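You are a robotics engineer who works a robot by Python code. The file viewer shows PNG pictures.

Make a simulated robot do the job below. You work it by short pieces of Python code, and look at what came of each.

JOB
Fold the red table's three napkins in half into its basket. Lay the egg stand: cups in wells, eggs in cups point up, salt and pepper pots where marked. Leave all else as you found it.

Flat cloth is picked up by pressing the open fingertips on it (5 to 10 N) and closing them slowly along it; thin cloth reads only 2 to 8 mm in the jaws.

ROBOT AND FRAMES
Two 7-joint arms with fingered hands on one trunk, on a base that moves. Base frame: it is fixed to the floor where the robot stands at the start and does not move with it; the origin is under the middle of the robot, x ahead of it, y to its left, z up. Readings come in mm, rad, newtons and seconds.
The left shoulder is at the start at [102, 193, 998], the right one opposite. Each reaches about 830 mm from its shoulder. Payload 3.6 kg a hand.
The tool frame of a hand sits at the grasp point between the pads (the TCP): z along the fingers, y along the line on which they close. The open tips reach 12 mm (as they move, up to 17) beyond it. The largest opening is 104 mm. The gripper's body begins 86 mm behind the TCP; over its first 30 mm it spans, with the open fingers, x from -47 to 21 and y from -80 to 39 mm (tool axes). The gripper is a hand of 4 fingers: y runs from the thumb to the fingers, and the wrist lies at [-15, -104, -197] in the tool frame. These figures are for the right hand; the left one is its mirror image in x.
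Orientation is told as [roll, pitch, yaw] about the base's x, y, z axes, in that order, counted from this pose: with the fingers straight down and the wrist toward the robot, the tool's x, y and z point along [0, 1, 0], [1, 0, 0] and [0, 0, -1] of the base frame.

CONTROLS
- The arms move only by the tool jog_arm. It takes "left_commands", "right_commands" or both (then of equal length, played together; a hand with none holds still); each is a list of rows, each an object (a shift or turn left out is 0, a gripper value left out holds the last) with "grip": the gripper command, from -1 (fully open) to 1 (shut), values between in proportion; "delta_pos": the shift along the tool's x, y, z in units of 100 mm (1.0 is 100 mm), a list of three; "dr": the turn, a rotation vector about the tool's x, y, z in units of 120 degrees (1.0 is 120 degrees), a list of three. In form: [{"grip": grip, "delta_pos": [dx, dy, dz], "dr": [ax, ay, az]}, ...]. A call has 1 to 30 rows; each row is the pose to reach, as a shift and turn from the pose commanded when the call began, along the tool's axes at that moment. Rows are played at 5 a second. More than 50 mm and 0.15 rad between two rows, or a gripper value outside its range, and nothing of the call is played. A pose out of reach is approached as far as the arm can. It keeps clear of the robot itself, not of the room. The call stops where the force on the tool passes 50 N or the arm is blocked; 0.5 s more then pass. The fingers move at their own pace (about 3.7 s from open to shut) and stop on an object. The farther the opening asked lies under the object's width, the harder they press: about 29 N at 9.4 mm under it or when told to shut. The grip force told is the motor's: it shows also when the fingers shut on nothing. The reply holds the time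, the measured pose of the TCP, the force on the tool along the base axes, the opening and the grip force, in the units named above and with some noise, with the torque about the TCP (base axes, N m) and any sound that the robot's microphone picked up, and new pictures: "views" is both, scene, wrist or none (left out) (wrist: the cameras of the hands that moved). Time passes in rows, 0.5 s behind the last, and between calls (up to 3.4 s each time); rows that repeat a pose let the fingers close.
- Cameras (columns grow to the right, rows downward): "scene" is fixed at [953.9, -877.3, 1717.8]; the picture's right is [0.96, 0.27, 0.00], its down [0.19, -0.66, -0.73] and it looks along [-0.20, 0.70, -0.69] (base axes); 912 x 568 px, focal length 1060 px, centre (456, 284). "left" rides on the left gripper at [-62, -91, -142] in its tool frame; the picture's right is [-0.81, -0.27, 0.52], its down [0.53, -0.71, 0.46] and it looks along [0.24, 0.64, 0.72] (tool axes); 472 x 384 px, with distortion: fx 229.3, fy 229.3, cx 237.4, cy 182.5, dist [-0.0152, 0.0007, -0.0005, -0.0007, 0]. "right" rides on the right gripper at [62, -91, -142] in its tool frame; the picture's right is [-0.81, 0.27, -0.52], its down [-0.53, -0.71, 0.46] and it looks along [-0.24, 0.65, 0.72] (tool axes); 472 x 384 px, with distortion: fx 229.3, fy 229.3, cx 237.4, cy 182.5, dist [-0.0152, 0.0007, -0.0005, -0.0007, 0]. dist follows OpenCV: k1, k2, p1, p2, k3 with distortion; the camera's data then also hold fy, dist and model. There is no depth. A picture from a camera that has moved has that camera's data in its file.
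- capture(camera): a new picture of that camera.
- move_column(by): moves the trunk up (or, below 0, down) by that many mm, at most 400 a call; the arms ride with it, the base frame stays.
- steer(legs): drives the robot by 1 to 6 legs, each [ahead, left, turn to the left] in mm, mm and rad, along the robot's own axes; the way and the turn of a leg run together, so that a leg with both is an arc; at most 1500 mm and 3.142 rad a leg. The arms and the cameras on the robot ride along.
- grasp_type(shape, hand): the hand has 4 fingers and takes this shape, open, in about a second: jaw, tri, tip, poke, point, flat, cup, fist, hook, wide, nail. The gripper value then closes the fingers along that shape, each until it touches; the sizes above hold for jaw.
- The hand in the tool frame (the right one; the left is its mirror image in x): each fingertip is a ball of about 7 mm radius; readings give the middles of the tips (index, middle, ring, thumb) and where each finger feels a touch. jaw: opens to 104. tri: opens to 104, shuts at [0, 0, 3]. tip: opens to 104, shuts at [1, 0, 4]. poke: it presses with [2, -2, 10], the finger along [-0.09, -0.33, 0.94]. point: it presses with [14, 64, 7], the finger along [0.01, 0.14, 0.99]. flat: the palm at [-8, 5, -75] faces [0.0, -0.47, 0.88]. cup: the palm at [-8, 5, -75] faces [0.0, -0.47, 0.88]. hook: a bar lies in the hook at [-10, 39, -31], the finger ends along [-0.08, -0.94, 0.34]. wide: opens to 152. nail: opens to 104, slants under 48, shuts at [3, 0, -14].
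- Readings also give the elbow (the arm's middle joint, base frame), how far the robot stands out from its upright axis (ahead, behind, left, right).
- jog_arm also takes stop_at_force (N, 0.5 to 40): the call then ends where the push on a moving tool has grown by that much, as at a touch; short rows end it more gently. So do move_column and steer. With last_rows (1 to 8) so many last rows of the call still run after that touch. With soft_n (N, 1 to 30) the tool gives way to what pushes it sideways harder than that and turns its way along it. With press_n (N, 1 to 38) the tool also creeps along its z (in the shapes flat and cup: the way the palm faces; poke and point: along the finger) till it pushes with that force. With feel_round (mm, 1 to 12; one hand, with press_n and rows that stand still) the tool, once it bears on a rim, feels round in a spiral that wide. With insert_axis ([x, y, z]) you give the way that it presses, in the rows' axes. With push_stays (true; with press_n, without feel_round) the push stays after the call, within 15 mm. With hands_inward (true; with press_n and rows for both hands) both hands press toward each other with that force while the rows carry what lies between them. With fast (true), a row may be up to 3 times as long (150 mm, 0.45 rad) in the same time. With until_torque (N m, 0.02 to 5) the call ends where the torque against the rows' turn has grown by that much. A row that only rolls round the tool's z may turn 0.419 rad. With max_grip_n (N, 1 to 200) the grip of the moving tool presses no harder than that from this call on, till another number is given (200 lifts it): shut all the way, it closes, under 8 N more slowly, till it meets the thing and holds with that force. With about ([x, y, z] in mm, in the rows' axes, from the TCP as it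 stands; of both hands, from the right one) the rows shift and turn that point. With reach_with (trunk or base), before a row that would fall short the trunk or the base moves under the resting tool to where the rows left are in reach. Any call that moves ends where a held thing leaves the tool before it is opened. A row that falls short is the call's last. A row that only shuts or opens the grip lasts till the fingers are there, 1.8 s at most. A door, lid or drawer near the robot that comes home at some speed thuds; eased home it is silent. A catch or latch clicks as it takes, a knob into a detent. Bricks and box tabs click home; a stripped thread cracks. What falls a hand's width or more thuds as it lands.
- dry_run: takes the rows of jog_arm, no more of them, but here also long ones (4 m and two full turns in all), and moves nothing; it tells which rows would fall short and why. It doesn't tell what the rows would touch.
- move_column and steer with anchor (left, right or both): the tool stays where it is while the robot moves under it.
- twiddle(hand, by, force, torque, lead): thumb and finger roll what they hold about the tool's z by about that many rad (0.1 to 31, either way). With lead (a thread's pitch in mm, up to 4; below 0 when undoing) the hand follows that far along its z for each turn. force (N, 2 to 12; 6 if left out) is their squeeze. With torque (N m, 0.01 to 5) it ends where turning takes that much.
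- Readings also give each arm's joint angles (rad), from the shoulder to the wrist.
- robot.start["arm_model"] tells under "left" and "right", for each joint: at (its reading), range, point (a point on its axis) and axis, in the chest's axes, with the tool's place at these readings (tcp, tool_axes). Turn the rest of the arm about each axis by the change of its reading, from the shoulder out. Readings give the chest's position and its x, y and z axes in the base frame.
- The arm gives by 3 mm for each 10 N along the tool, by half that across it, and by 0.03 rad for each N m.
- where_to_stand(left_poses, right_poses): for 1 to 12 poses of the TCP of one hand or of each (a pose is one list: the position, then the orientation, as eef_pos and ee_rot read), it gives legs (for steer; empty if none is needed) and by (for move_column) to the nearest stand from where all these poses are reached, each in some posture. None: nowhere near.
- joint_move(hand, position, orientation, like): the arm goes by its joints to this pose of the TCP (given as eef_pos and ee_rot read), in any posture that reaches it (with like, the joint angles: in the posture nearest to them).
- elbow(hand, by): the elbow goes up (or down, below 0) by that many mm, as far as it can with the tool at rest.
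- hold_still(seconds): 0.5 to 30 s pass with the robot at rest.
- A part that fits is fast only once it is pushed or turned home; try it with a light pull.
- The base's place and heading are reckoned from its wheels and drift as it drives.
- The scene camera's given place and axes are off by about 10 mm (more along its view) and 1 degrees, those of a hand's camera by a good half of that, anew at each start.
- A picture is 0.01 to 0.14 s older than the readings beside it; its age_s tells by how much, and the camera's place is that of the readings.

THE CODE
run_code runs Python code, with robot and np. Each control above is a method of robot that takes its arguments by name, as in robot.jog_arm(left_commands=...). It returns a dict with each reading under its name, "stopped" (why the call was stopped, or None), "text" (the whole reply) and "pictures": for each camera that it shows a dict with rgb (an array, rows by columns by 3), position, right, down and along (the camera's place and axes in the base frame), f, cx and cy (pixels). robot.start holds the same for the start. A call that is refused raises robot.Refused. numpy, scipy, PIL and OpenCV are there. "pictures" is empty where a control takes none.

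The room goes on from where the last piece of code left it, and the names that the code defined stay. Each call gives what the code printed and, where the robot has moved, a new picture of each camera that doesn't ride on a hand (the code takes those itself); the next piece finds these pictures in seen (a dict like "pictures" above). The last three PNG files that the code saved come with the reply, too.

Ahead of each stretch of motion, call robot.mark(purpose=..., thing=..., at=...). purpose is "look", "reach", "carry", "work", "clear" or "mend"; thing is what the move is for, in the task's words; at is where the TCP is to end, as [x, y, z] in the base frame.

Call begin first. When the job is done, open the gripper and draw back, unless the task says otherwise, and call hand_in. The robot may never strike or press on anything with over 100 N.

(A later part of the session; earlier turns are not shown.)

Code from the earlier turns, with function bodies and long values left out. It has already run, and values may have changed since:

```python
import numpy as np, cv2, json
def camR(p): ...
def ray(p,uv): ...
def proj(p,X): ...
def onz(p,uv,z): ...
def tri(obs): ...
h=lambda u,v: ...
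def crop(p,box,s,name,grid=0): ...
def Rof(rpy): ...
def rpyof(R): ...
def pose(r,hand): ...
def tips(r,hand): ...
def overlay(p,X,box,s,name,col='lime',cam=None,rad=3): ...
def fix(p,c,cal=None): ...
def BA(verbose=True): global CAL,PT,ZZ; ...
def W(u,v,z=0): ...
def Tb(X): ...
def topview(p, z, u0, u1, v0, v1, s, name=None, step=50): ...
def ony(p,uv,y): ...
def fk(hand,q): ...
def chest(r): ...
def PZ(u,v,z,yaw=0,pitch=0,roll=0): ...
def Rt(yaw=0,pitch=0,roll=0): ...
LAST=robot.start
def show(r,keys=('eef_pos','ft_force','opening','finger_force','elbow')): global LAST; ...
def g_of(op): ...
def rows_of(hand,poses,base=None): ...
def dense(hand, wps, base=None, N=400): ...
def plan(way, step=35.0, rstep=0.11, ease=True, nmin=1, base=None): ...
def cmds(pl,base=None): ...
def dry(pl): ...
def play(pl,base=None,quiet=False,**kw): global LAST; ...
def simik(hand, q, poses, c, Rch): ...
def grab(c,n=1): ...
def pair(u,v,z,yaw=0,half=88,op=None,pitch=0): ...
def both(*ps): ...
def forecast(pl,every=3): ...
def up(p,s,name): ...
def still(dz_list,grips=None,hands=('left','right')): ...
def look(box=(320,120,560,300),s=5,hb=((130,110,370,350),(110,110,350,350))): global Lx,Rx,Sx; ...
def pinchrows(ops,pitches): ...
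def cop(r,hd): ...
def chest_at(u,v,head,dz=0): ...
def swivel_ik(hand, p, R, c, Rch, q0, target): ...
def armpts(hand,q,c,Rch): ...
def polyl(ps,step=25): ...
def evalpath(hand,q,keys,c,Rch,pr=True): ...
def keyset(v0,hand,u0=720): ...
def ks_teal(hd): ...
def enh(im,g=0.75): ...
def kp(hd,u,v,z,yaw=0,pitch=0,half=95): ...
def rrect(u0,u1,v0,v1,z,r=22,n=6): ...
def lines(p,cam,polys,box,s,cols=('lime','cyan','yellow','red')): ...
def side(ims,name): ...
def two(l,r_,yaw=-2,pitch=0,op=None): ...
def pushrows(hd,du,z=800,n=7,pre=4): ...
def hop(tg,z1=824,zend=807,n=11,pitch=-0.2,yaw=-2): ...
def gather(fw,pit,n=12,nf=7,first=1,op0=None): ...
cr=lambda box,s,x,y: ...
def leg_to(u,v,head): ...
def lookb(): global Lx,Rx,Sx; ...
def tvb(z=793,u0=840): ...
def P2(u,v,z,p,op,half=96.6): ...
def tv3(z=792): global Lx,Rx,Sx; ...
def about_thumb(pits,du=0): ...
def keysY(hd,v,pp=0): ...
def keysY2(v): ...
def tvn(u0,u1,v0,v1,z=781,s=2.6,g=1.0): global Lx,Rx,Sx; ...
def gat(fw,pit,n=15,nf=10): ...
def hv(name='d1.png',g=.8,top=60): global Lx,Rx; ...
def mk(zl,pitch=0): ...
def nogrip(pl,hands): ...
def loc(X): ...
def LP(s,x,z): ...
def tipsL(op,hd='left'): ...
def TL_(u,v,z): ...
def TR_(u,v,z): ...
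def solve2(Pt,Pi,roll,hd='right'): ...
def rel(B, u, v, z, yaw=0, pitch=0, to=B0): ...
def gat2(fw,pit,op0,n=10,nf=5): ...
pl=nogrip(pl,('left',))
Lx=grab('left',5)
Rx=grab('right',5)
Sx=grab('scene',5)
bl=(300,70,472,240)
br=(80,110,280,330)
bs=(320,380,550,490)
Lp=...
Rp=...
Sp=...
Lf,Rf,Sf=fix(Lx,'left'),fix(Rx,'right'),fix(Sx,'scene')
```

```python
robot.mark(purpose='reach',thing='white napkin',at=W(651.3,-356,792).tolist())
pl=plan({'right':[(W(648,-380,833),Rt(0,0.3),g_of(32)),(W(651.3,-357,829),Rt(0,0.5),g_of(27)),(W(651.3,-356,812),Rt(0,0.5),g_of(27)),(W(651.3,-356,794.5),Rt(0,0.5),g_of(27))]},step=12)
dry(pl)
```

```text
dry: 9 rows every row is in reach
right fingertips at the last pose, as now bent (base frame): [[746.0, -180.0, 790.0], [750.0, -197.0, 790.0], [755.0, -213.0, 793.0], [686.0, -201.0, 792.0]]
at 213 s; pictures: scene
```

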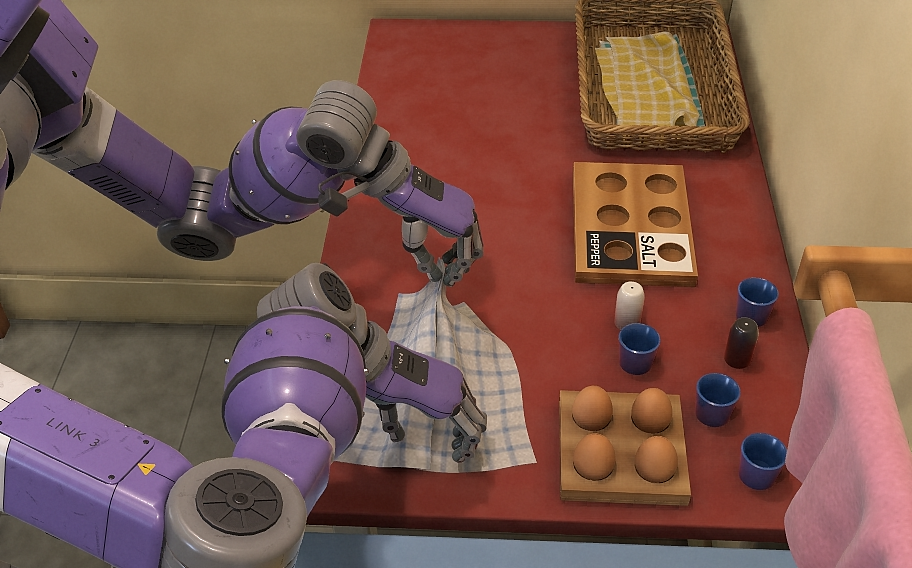

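```python
r=play(pl,max_grip_n=7)
print(Tb(tips(LAST,'right')).round(1))
Lx=grab('left',5);Rx=grab('right',5);Sx=grab('scene',5)
enh(crop(Lx,bl,6,None),1.1).save('c1.png'); enh(crop(Rx,br,5,None),1.0).save('c2.png')
bs=(320,360,550,490); enh(crop(Sx,bs,7,None),1.0).save('c3.png')
```

```text
t 215.0 stopped None
left uvz [ 648.  -205.1  868.3] rot [ 0.1  0.1 -0. ] F [ 0.  -0.3 -0.3] open 8.6 gf 7.1 elbow [ 348.3 -108.6  869. ]
right uvz [ 651.6 -355.7  794.7] rot [ 0.2  0.6 -0.3] F [ 0.6 -0.4  0.6] open 27.8 gf 0.1 elbow [ 544.3 -652.6 1060. ]
base uv [ 150.  -395.4] head 6.3 chest [ 209.9 -389.2 1143.6] out [570.0, 270.0, 330.0, 360.0]
  > right joints allow a turn about the tool's z of: [0.524, -1.222]
[[ 672.1 -349.9  789.8]
 [ 672.3 -366.7  790.5]
 [ 673.1 -383.8  793.9]
 [ 630.1 -356.4  791.7]]
at 215 s; pictures: scene, c1.png, c2.png, c3.png
```

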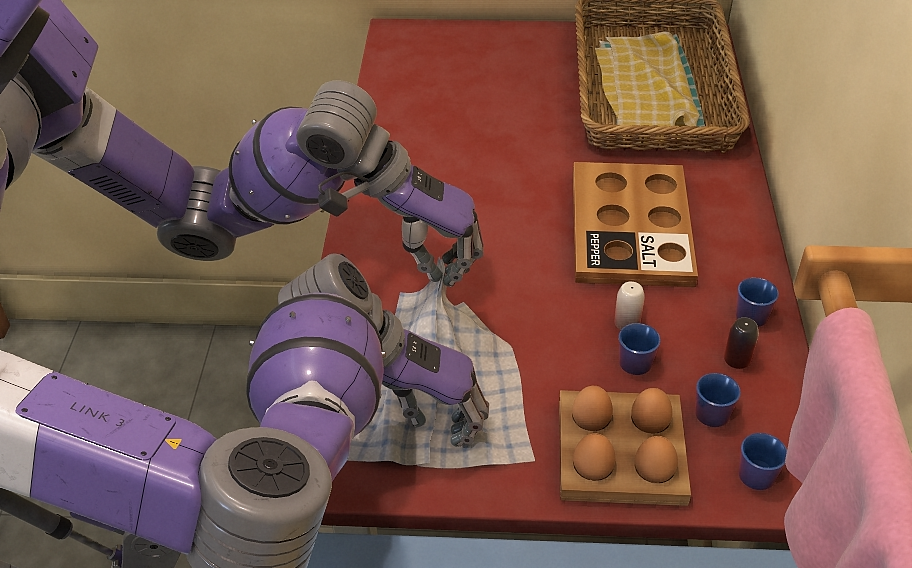

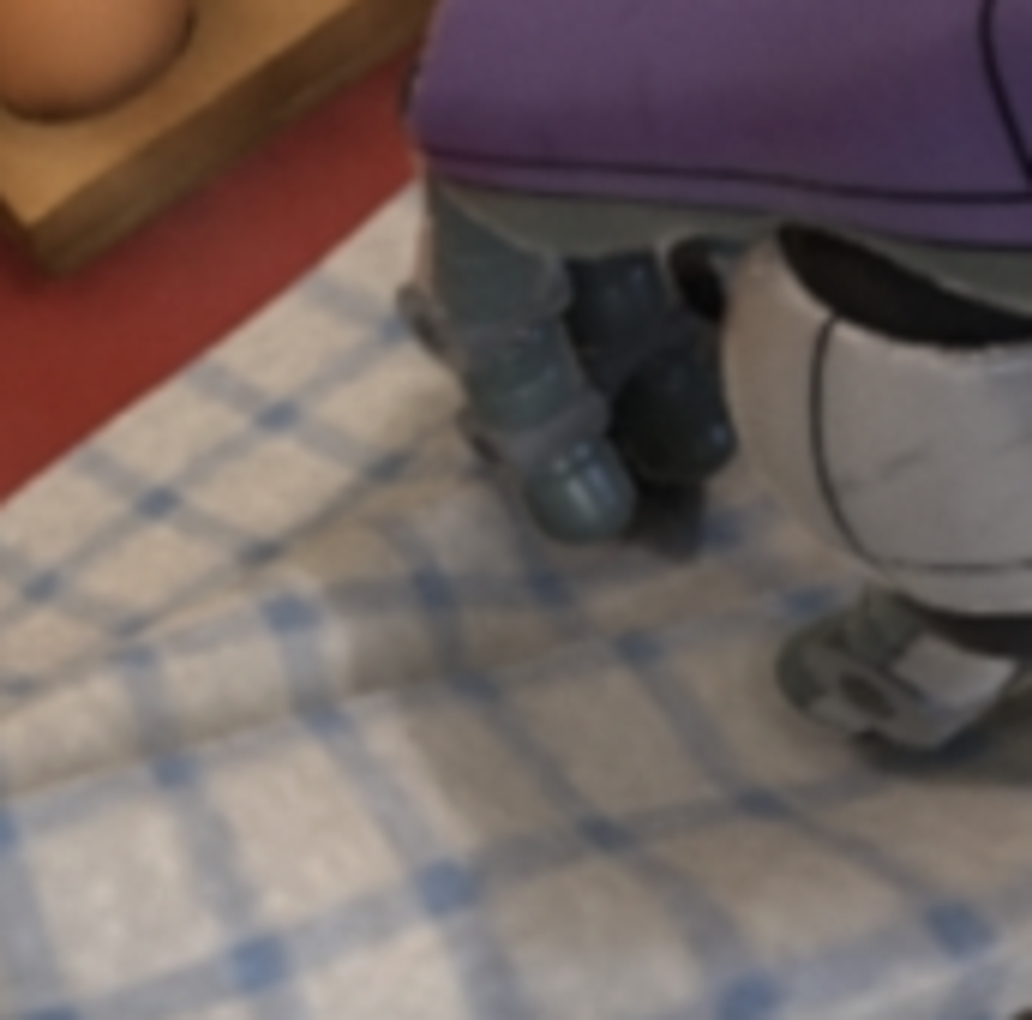

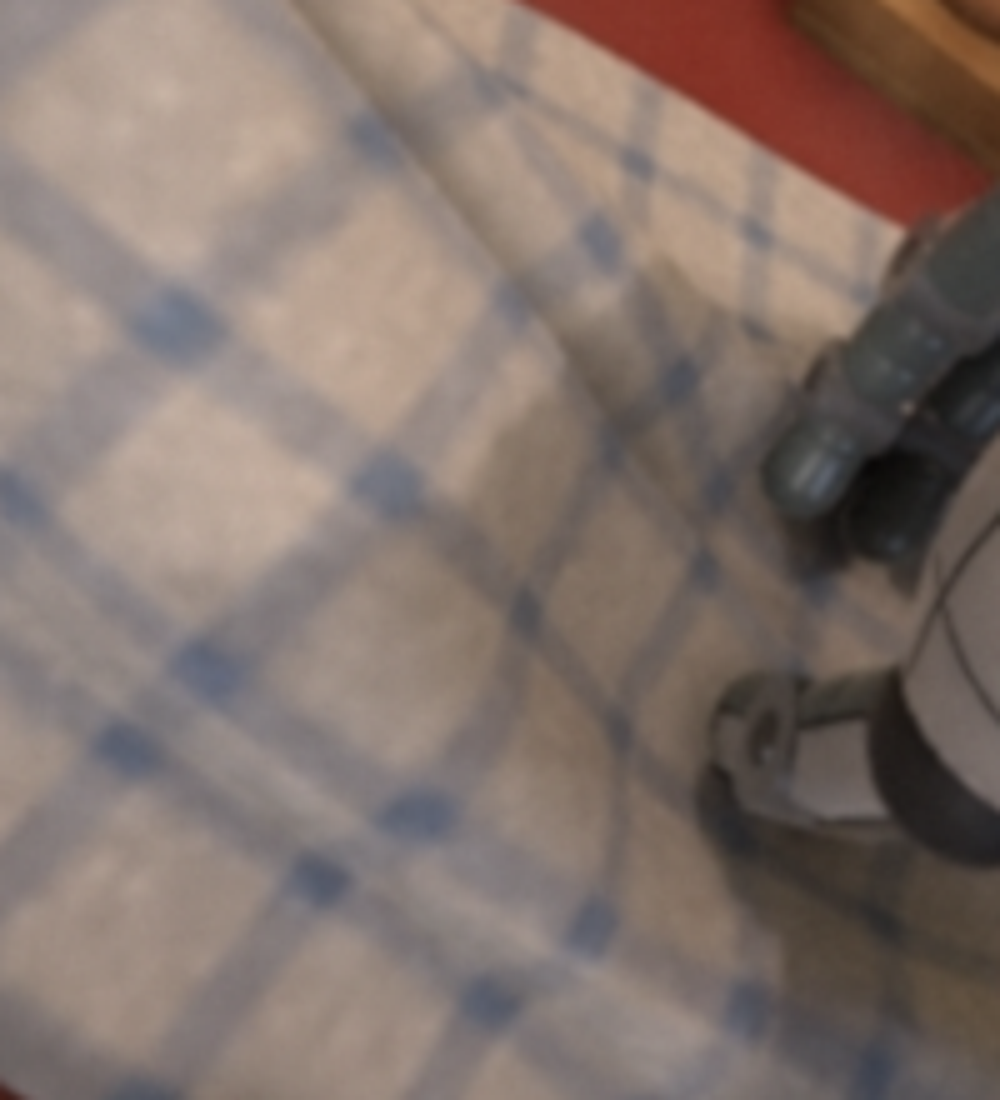

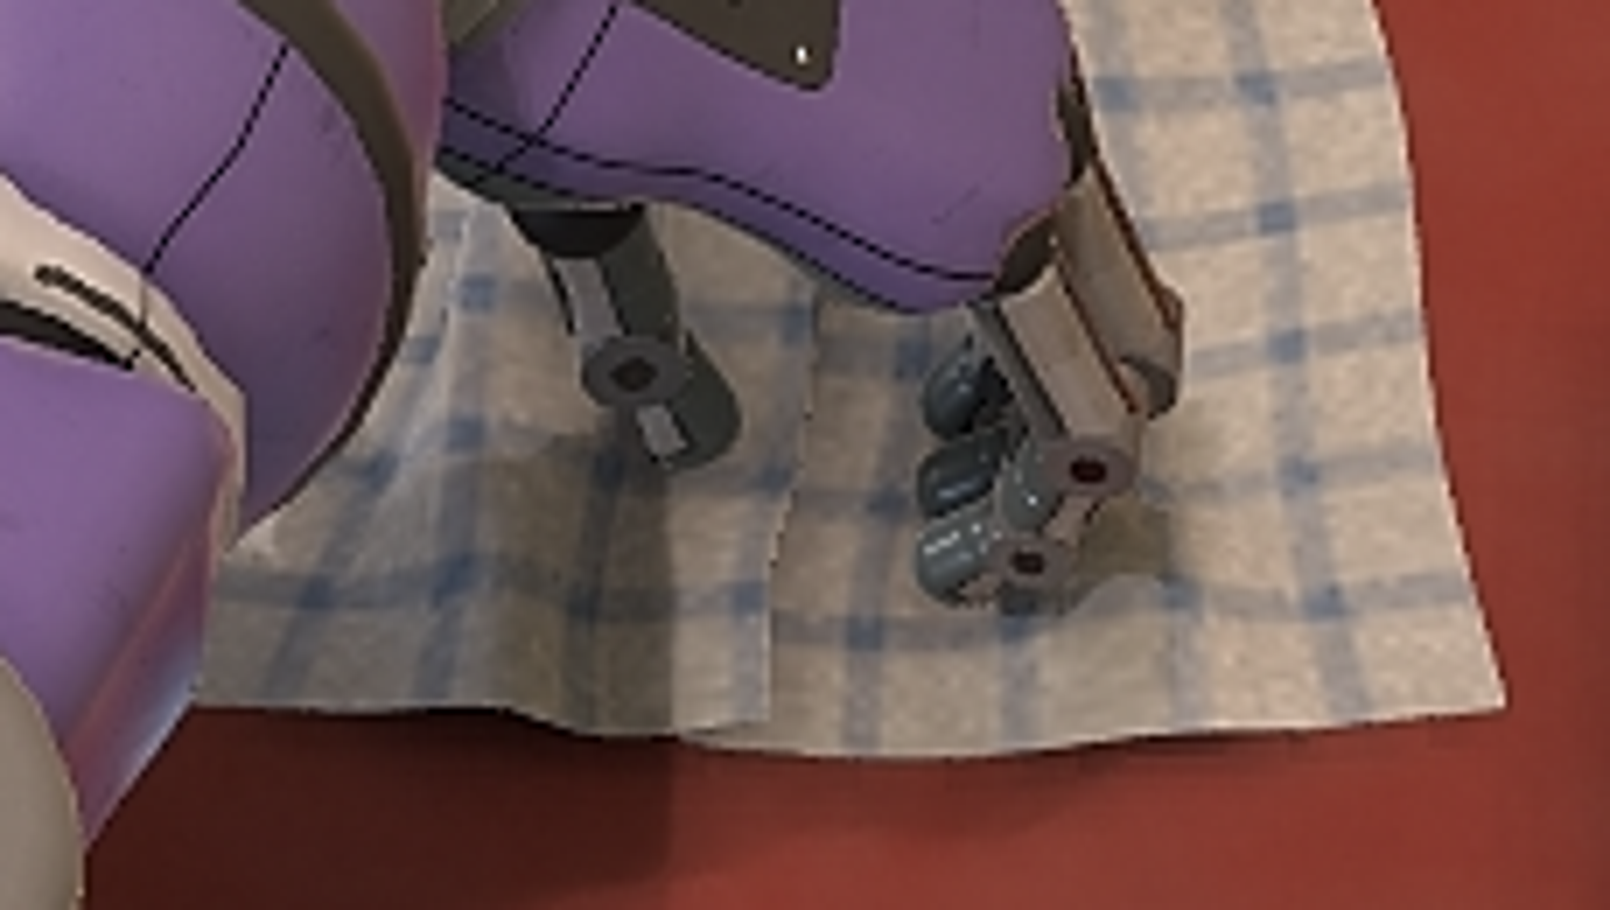

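```python
Lp={(4,1):(805,600),(4,2):(640,648),(4,3):(472,685),(4,4):(325,720),(6,1):(718,533),(6,2):(545,587),(6,3):(432,585),(6,4):(290,612),(3,2):(757,802),(3,3):(600,830),(3,4):(447,885),(2,2):(955,925),(2,3):(748,995)}
Rp={(4,1):(795,680),(4,2):(705,570),(4,3):(610,450),(4,4):(512,303),(6,1):(818,590),(6,2):(718,490),(6,3):(680,380),(6,4):(598,240),(3,2):(620,735),(3,3):(527,612),(3,4):(388,485),(2,2):(590,928),(2,3):(418,815)}
Sp={(4,0):(748,597),(4,1):(775,470),(4,2):(797,322),(6,0):(865,632),(6,1):(885,500),(6,2):(912,357)}
Lf,Rf,Sf=fix(Lx,'left'),fix(Rx,'right'),fix(Sx,'scene')
for k in sorted(set(Lp)|set(Rp)|set(Sp)):
    o=[]
    if k in Lp:o.append((Lf,cr(bl,6,*Lp[k])))
    if k in Rp:o.append((Rf,cr(br,5,*Rp[k])))
    if k in Sp:o.append((Sf,cr(bs,7,*Sp[k])))
    if len(o)>1:
        X,e=tri(o);print(k,3+26*k[0],Tb(X).round(1),np.round(e,1))
    else: print(k,3+26*k[0],'on 783',Tb(onz(*o[0],783)).round(1))
```

```text
(2, 2) 55 [ 596.9 -341.3  792.7] [0.7 0.7]
(2, 3) 55 [ 598.6 -316.1  799.4] [0.2 0.2]
(3, 2) 81 [ 622.5 -338.4  784.1] [0.8 0.8]
(3, 3) 81 [ 622.6 -315.6  805.7] [0.5 0.5]
(3, 4) 81 [ 619.5 -293.8  824.5] [0.3 0.3]
(4, 0) 107 on 783 [ 640.  -378.6  783. ]
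(4, 1) 107 [ 641.8 -359.6  789.2] [0.2 1.6 1.4]
(4, 2) 107 [ 644.3 -337.1  798.4] [0.6 0.8 1. ]
(4, 3) 107 [ 647.9 -316.   806.4] [0.6 0.6]
(4, 4) 107 [ 644.1 -294.6  828.7] [0.6 0.6]
(6, 0) 159 on 783 [ 658.5 -384.4  783. ]
(6, 1) 159 [ 659.2 -361.   784.7] [0.5 0.9 1.1]
(6, 2) 159 [ 662.6 -336.9  790.4] [0.5 1.  0.8]
(6, 3) 159 [ 664.2 -321.1  806.4] [0.3 0.3]
(6, 4) 159 [ 661.5 -300.   826. ] [0.1 0.1]
at 215 s; pictures: none, as the robot has not moved
```

```python
robot.mark(purpose='work',thing='white napkin',at=W(642,-356,791.5).tolist())
R_=Rt(0,-0.3)
rows=[(W(651.5,-355.7,793),R_,g_of(27)),(W(651.5,-355.7,792.5),R_,g_of(27)),(W(651.5,-355.7,792.5),R_,g_of(27)),(W(651.5,-355.7,792.5),R_,g_of(27))]
for op,du in[(23,-2),(19,-4),(15.5,-5.8),(12.3,-7.4)]: rows.append((W(651.5+du,-355.7,792.5),R_,g_of(op)))
for du in(-8.5,-9.5,-10,-10,-10): rows.append((W(651.5+du,-355.7,792.5),R_,1.0))
r=play({'right':rows},press_n=4,max_grip_n=7)
print(Tb(tips(LAST,'right')).round(1))
Lx=grab('left',5);Rx=grab('right',5);Sx=grab('scene',5)
enh(crop(Lx,bl,6,None),.9).save('c1.png'); enh(crop(Rx,br,5,None),.85).save('c2.png')
enh(crop(Sx,bs,7,None),1.0).save('c3.png')
```

```text
t 218.2 stopped None
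left uvz [ 647.9 -205.1  868.2] rot [ 0.1  0.2 -0. ] F [ 0.1 -0.2 -0.3] open 8.6 gf 7.3 elbow [ 348.3 -108.6  869. ]
right uvz [ 641.4 -355.7  791.1] rot [-0.2 -0.4 -0.1] F [ 0.7 -0.3  1.9] open 9.5 gf 7.4 elbow [ 543.6 -651.4 1056. ]
base uv [ 149.9 -395.4] head 6.3 chest [ 209.8 -389.1 1143.6] out [570.0, 270.0, 330.0, 360.0]
  > right joints allow a turn about the tool's z of: [0.524, -1.222]
[[ 648.9 -349.4  788.4]
 [ 651.2 -366.8  789.5]
 [ 648.9 -384.1  790. ]
 [ 637.1 -354.8  791.9]]
at 218 s; pictures: scene, c1.png, c2.png, c3.png
```

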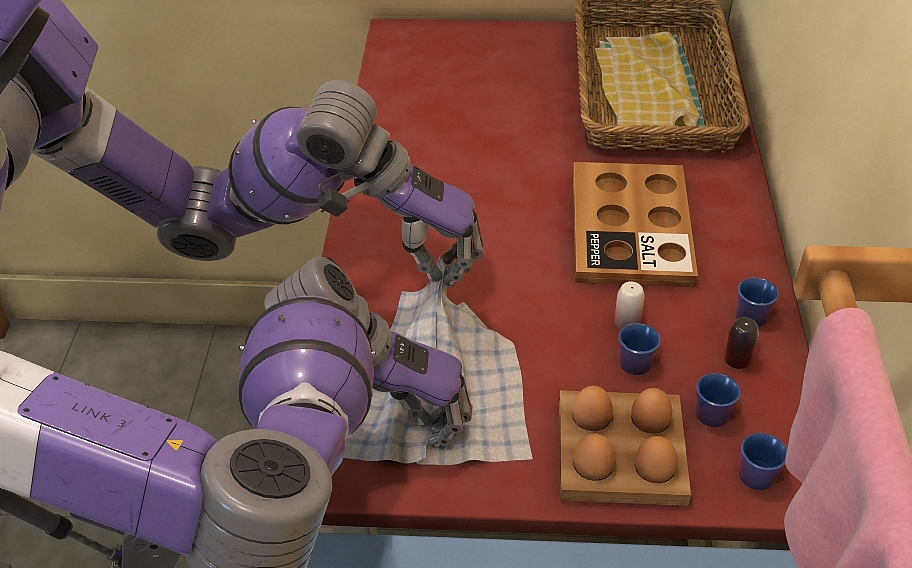

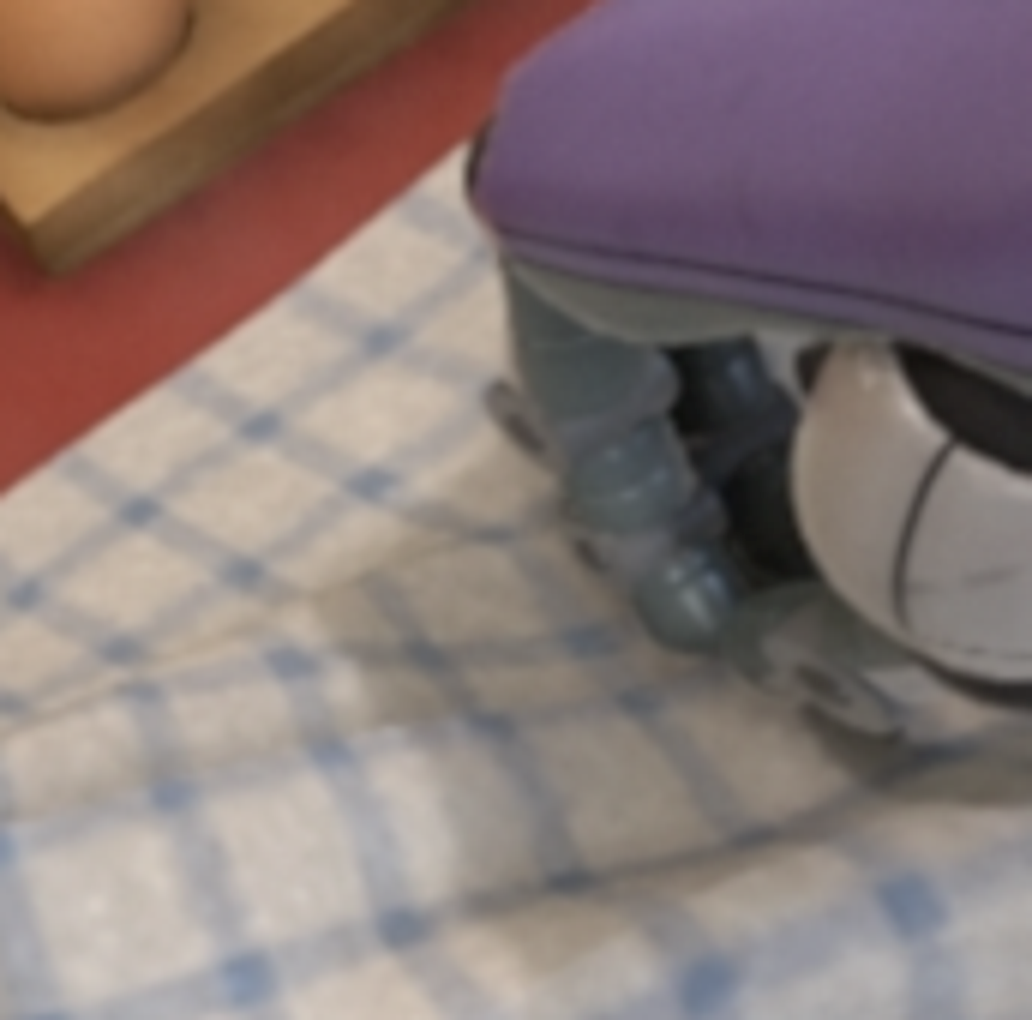

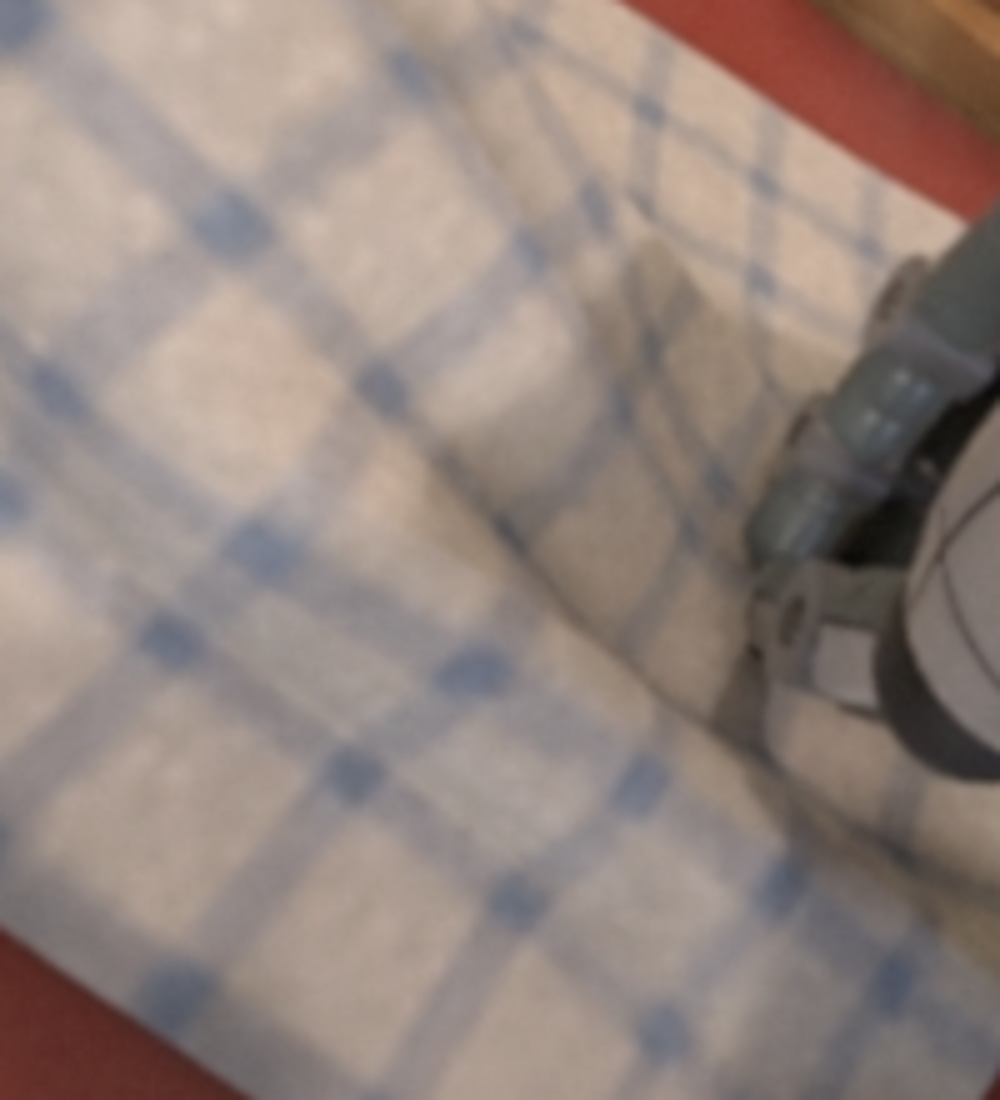

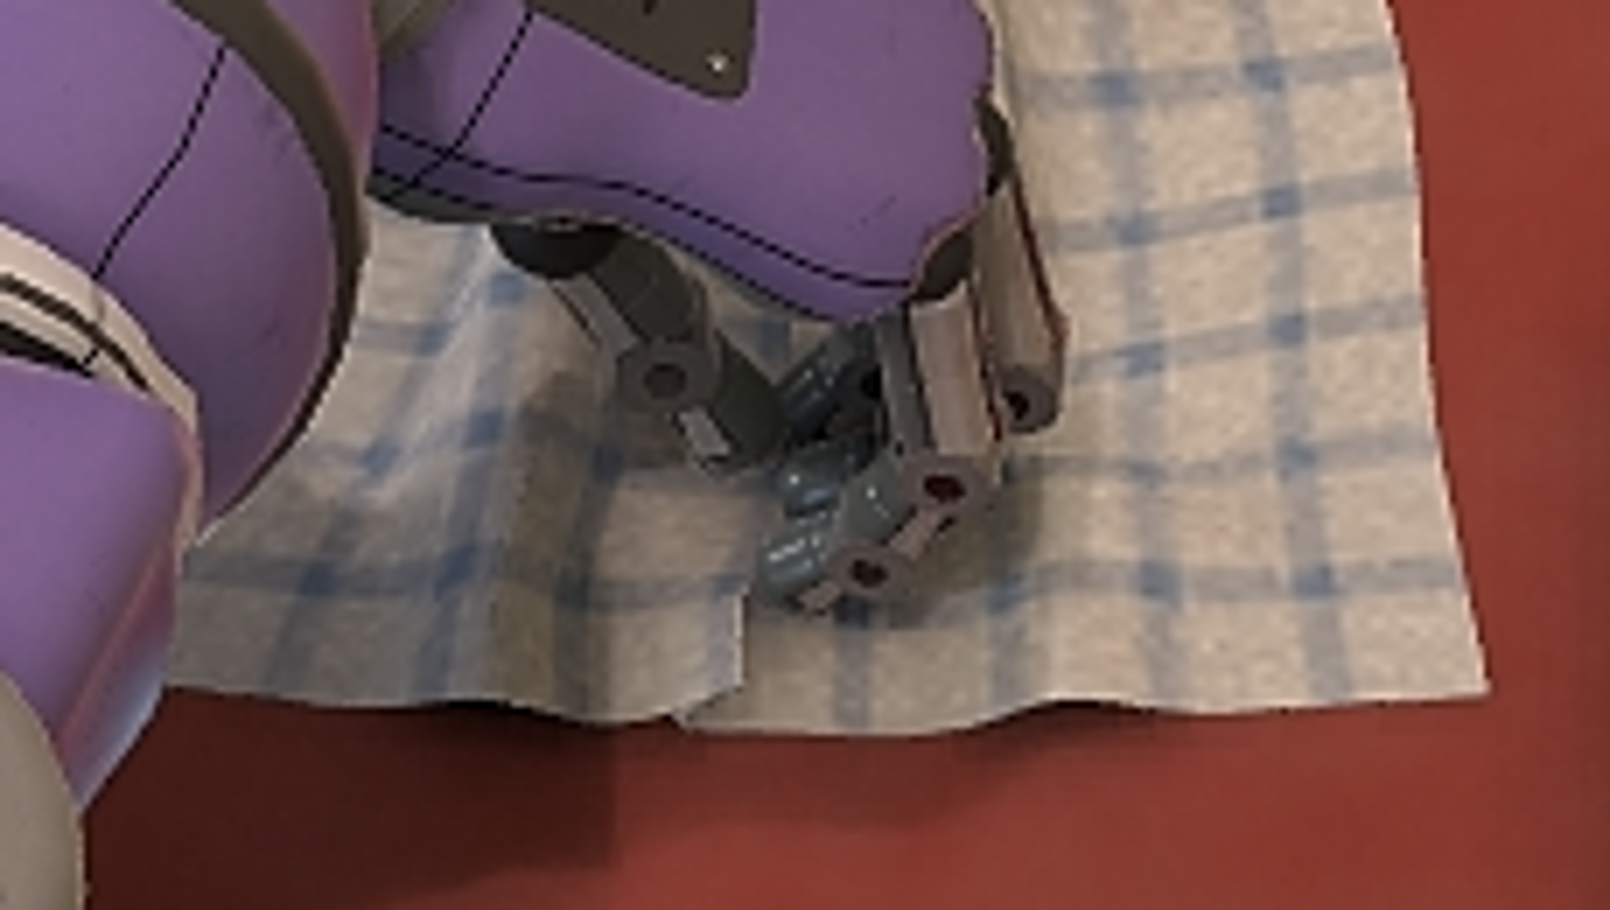

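```python
robot.mark(purpose='carry',thing='white napkin',at=W(643,-358,812).tolist())
pl=nogrip(plan({'right':[(W(643,-357,813),Rt(0,0),None)]},step=8),('right',))
r=play(pl)
print(Tb(tips(LAST,'right')).round(1))
Lx=grab('left',5);Rx=grab('right',5);Sx=grab('scene',5)
enh(crop(Lx,bl,6,None),.9).save('c1.png'); enh(crop(Rx,br,5,None),.85).save('c2.png')
enh(crop(Sx,bs,7,None),1.0).save('c3.png')
```

```text
t 219.5 stopped stopped in row 4 (right hand): the held thing left the tool; the commanded pose is now the measured one
left uvz [ 648.  -205.2  868.4] rot [ 0.1  0.1 -0. ] F [ 0.1 -0.2 -0.2] open 8.6 gf 6.7 elbow [ 348.3 -108.6  869. ]
right uvz [ 642.6 -356.6  807.7] rot [ 0.2 -0.1  0.2] F [ 0.4 -0.4  0.4] open 0.0 gf 3.4 elbow [ 544.6 -655.8 1065. ]
base uv [ 150.  -395.4] head 6.3 chest [ 209.9 -389.3 1143.6] out [570.0, 270.0, 330.0, 360.0]
  > right joints allow a turn about the tool's z of: [0.524, -1.222]
  > stopped in row 4 (right hand): the held thing left the tool; the commanded pose is now the measured one
[[ 649.2 -350.5  803.6]
 [ 648.  -367.6  804.3]
 [ 647.2 -385.3  806.2]
 [ 636.4 -356.4  804.7]]
at 220 s; pictures: scene, c1.png, c2.png, c3.png
```

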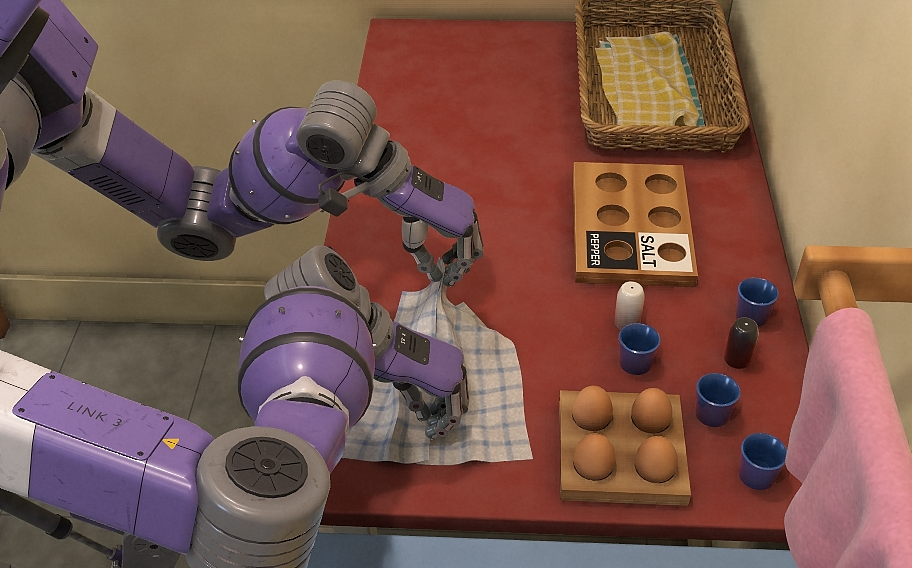

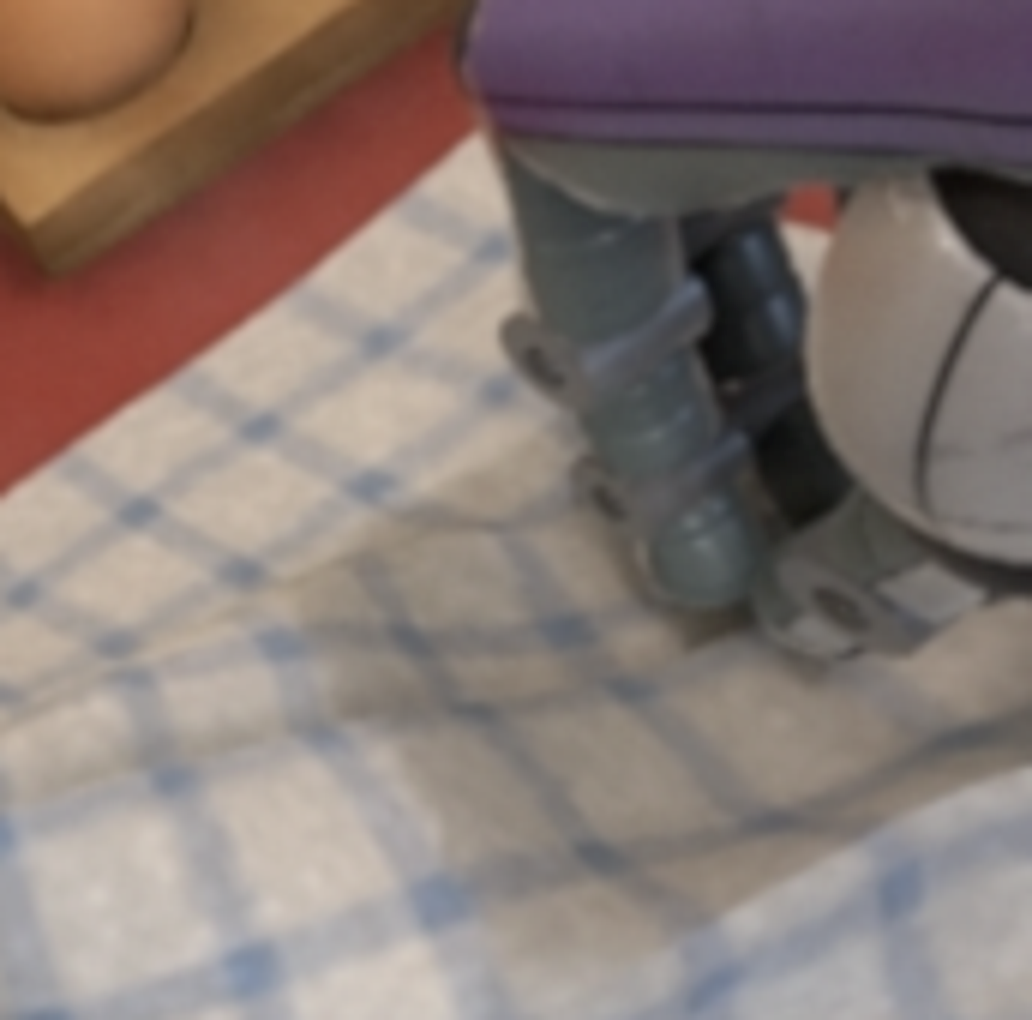

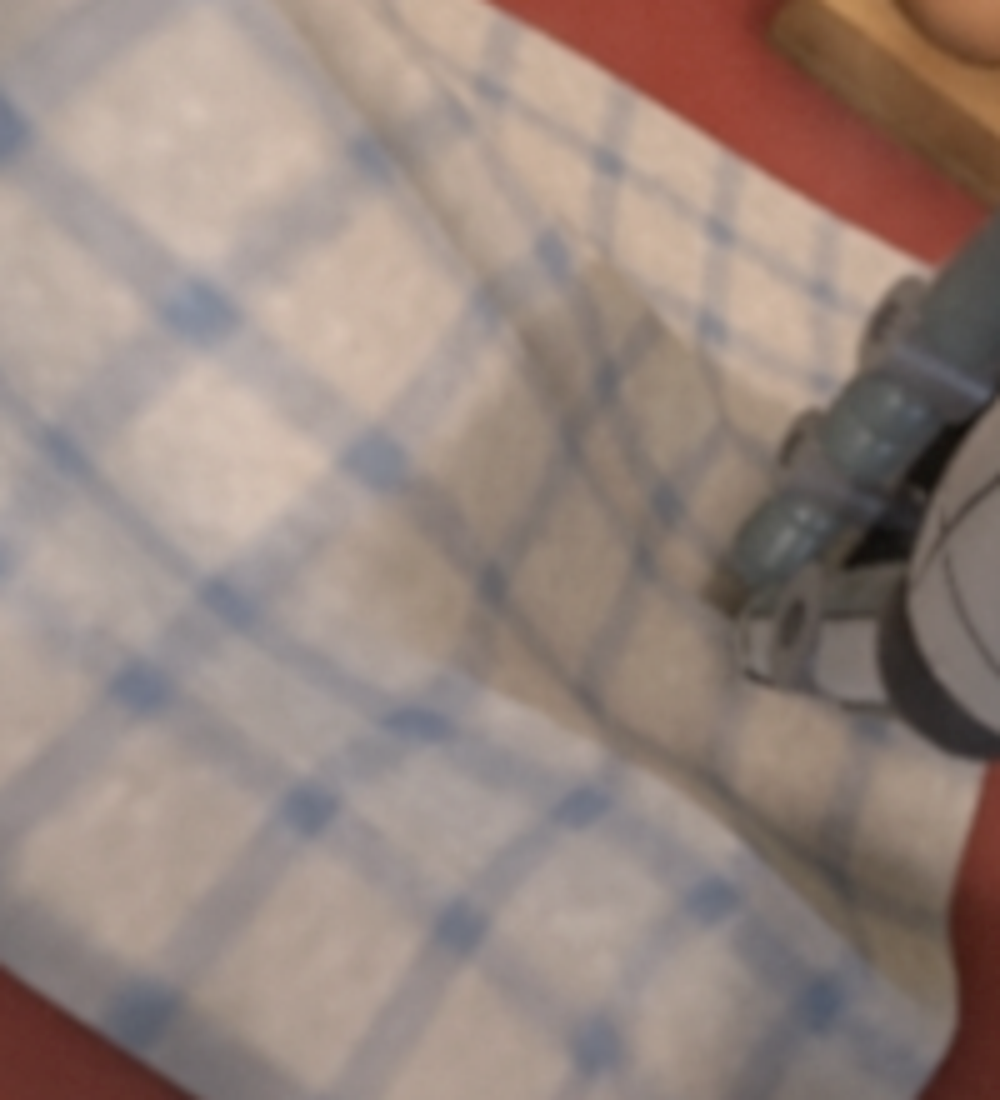

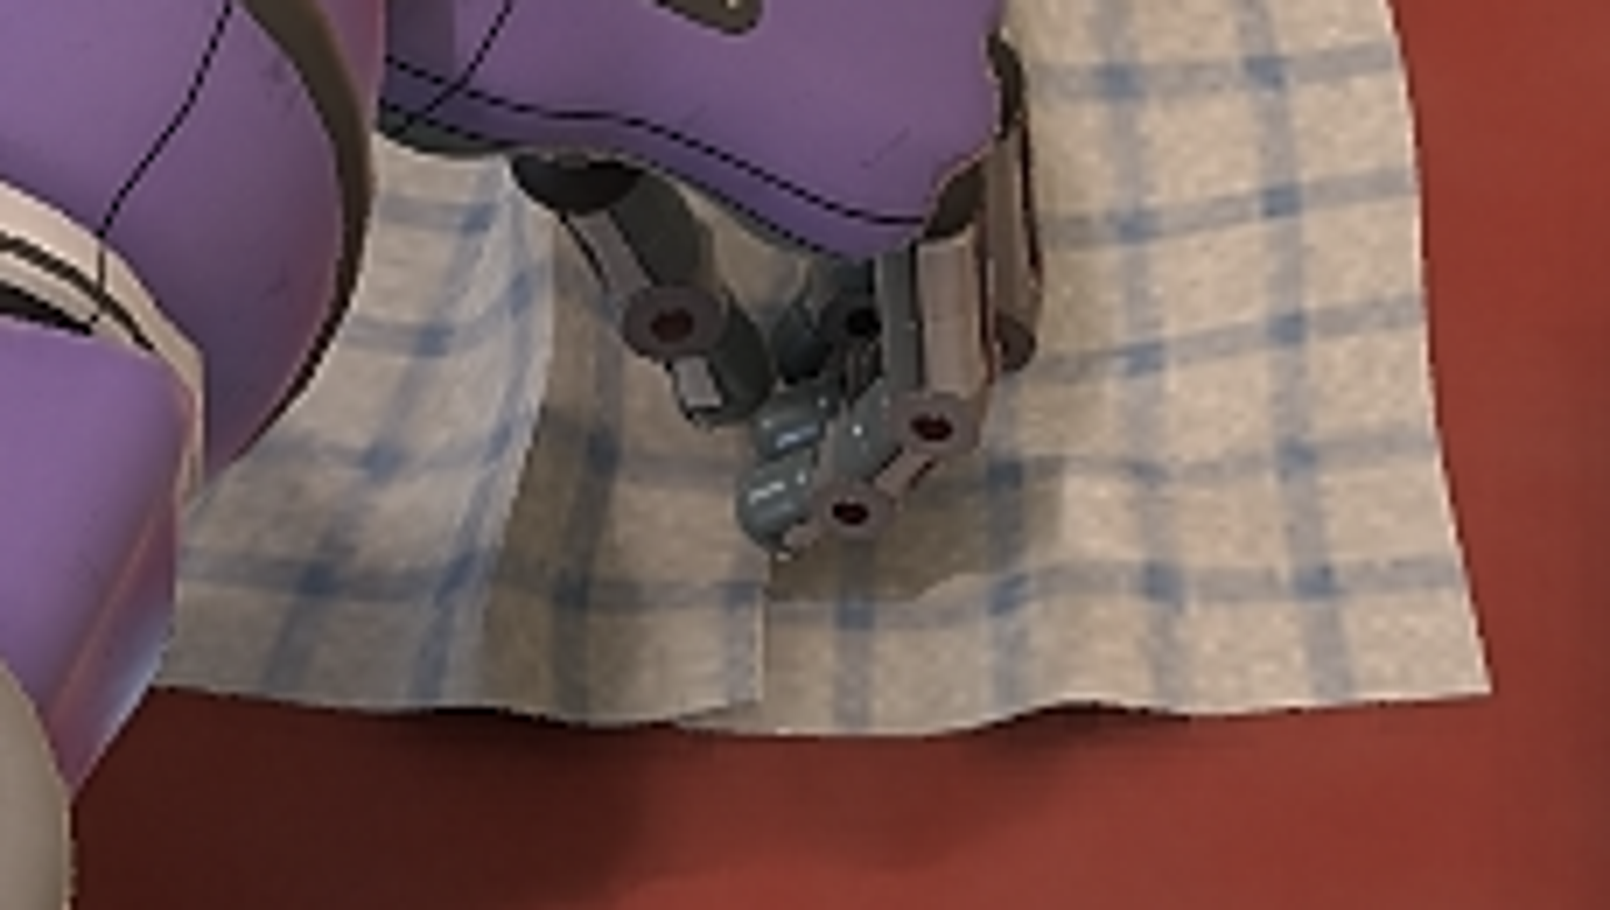

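```python
robot.mark(purpose='mend',thing='white napkin',at=W(645,-372,842).tolist())
pl=plan({'left':[(W(648,-208,897),Rt(0,0),None),(W(648,-212,922),Rt(0,0),None)],'right':[(W(644,-372,828),Rt(0,0,14),g_of(18)),(W(645,-380,842),Rt(0,0,28),g_of(34))]},step=12,rstep=.08)
pl=nogrip(pl,('left',))
dry(pl); forecast(pl)
```

```text
dry: 8 rows every row is in reach
left fingertips at the last pose, as now bent (base frame): [[690.0, -58.0, 919.0], [687.0, -41.0, 919.0], [678.0, -26.0, 921.0], [673.0, -56.0, 921.0]]
right fingertips at the last pose, as now bent (base frame): [[720.0, -210.0, 841.0], [722.0, -225.0, 833.0], [726.0, -241.0, 828.0], [710.0, -218.0, 839.0]]
left elbow [[352, -109, 870], [370, -112, 880], [385, -115, 889], [386, -115, 890]] err 0.1 q [1.1, 0.22, -0.28, 2.15, 0.28, -1.98, 0.33]
right elbow [[541, -668, 1065], [517, -724, 1064], [491, -763, 1059], [488, -766, 1058]] err 0.1 q [1.78, 0.84, -1.65, 2.18, -2.66, 1.03, -1.24]
at 220 s; pictures: scene
```

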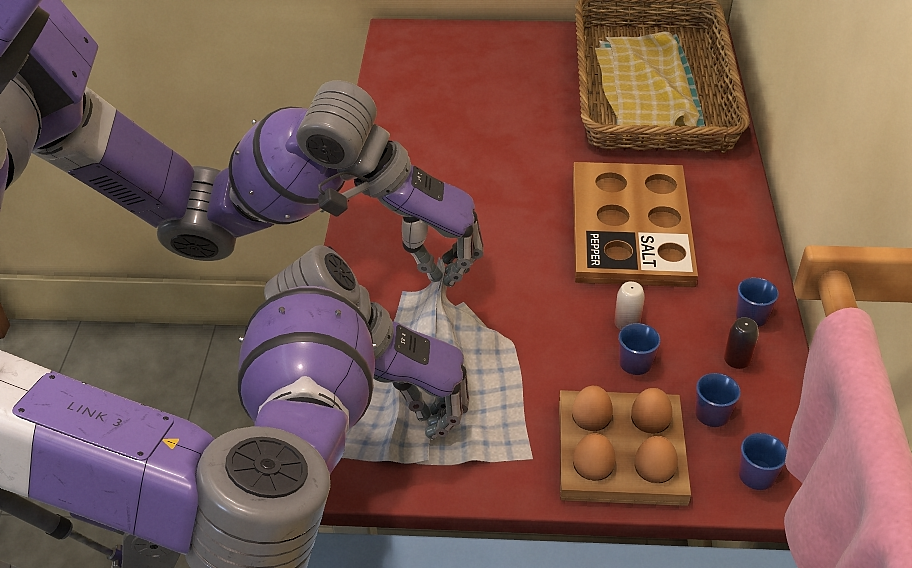

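```python
r=play(pl)
print(Tb(tips(LAST,'right')).round(1))
Lx=grab('left',5);Rx=grab('right',5);Sx=grab('scene',5)
bl=(200,60,472,300); br=(0,60,290,340); bs=(340,230,560,470)
enh(crop(Lx,bl,5,None),1).save('c1.png'); enh(crop(Rx,br,4,None),1).save('c2.png')
enh(crop(Sx,bs,5,None),1.0).save('c3.png')
```

```text
t 221.5 stopped None
left uvz [ 647.9 -212.1  921.7] rot [ 0.1  0.1 -0. ] F [-0.   0.3 -0.2] open 8.6 gf 7.1 elbow [ 386.9 -114.8  891. ]
right uvz [ 645.  -380.5  842.4] rot [28.   0.1  0.1] F [ 0.8 -0.2  0.5] open 34.8 gf 0.1 elbow [ 487.1 -766.4 1058. ]
base uv [ 150.  -395.4] head 6.3 chest [ 209.9 -389.3 1143.6] out [570.0, 270.0, 310.0, 470.0]
  > left joints allow a turn about the tool's z of: [3.84, -0.175]
  > right joints allow a turn about the tool's z of: [5.236, -2.269]
[[ 668.5 -373.4  840.9]
 [ 669.9 -387.4  833.3]
 [ 670.5 -404.6  828. ]
 [ 620.7 -379.1  839.6]]
at 222 s; pictures: scene, c1.png, c2.png, c3.png
```

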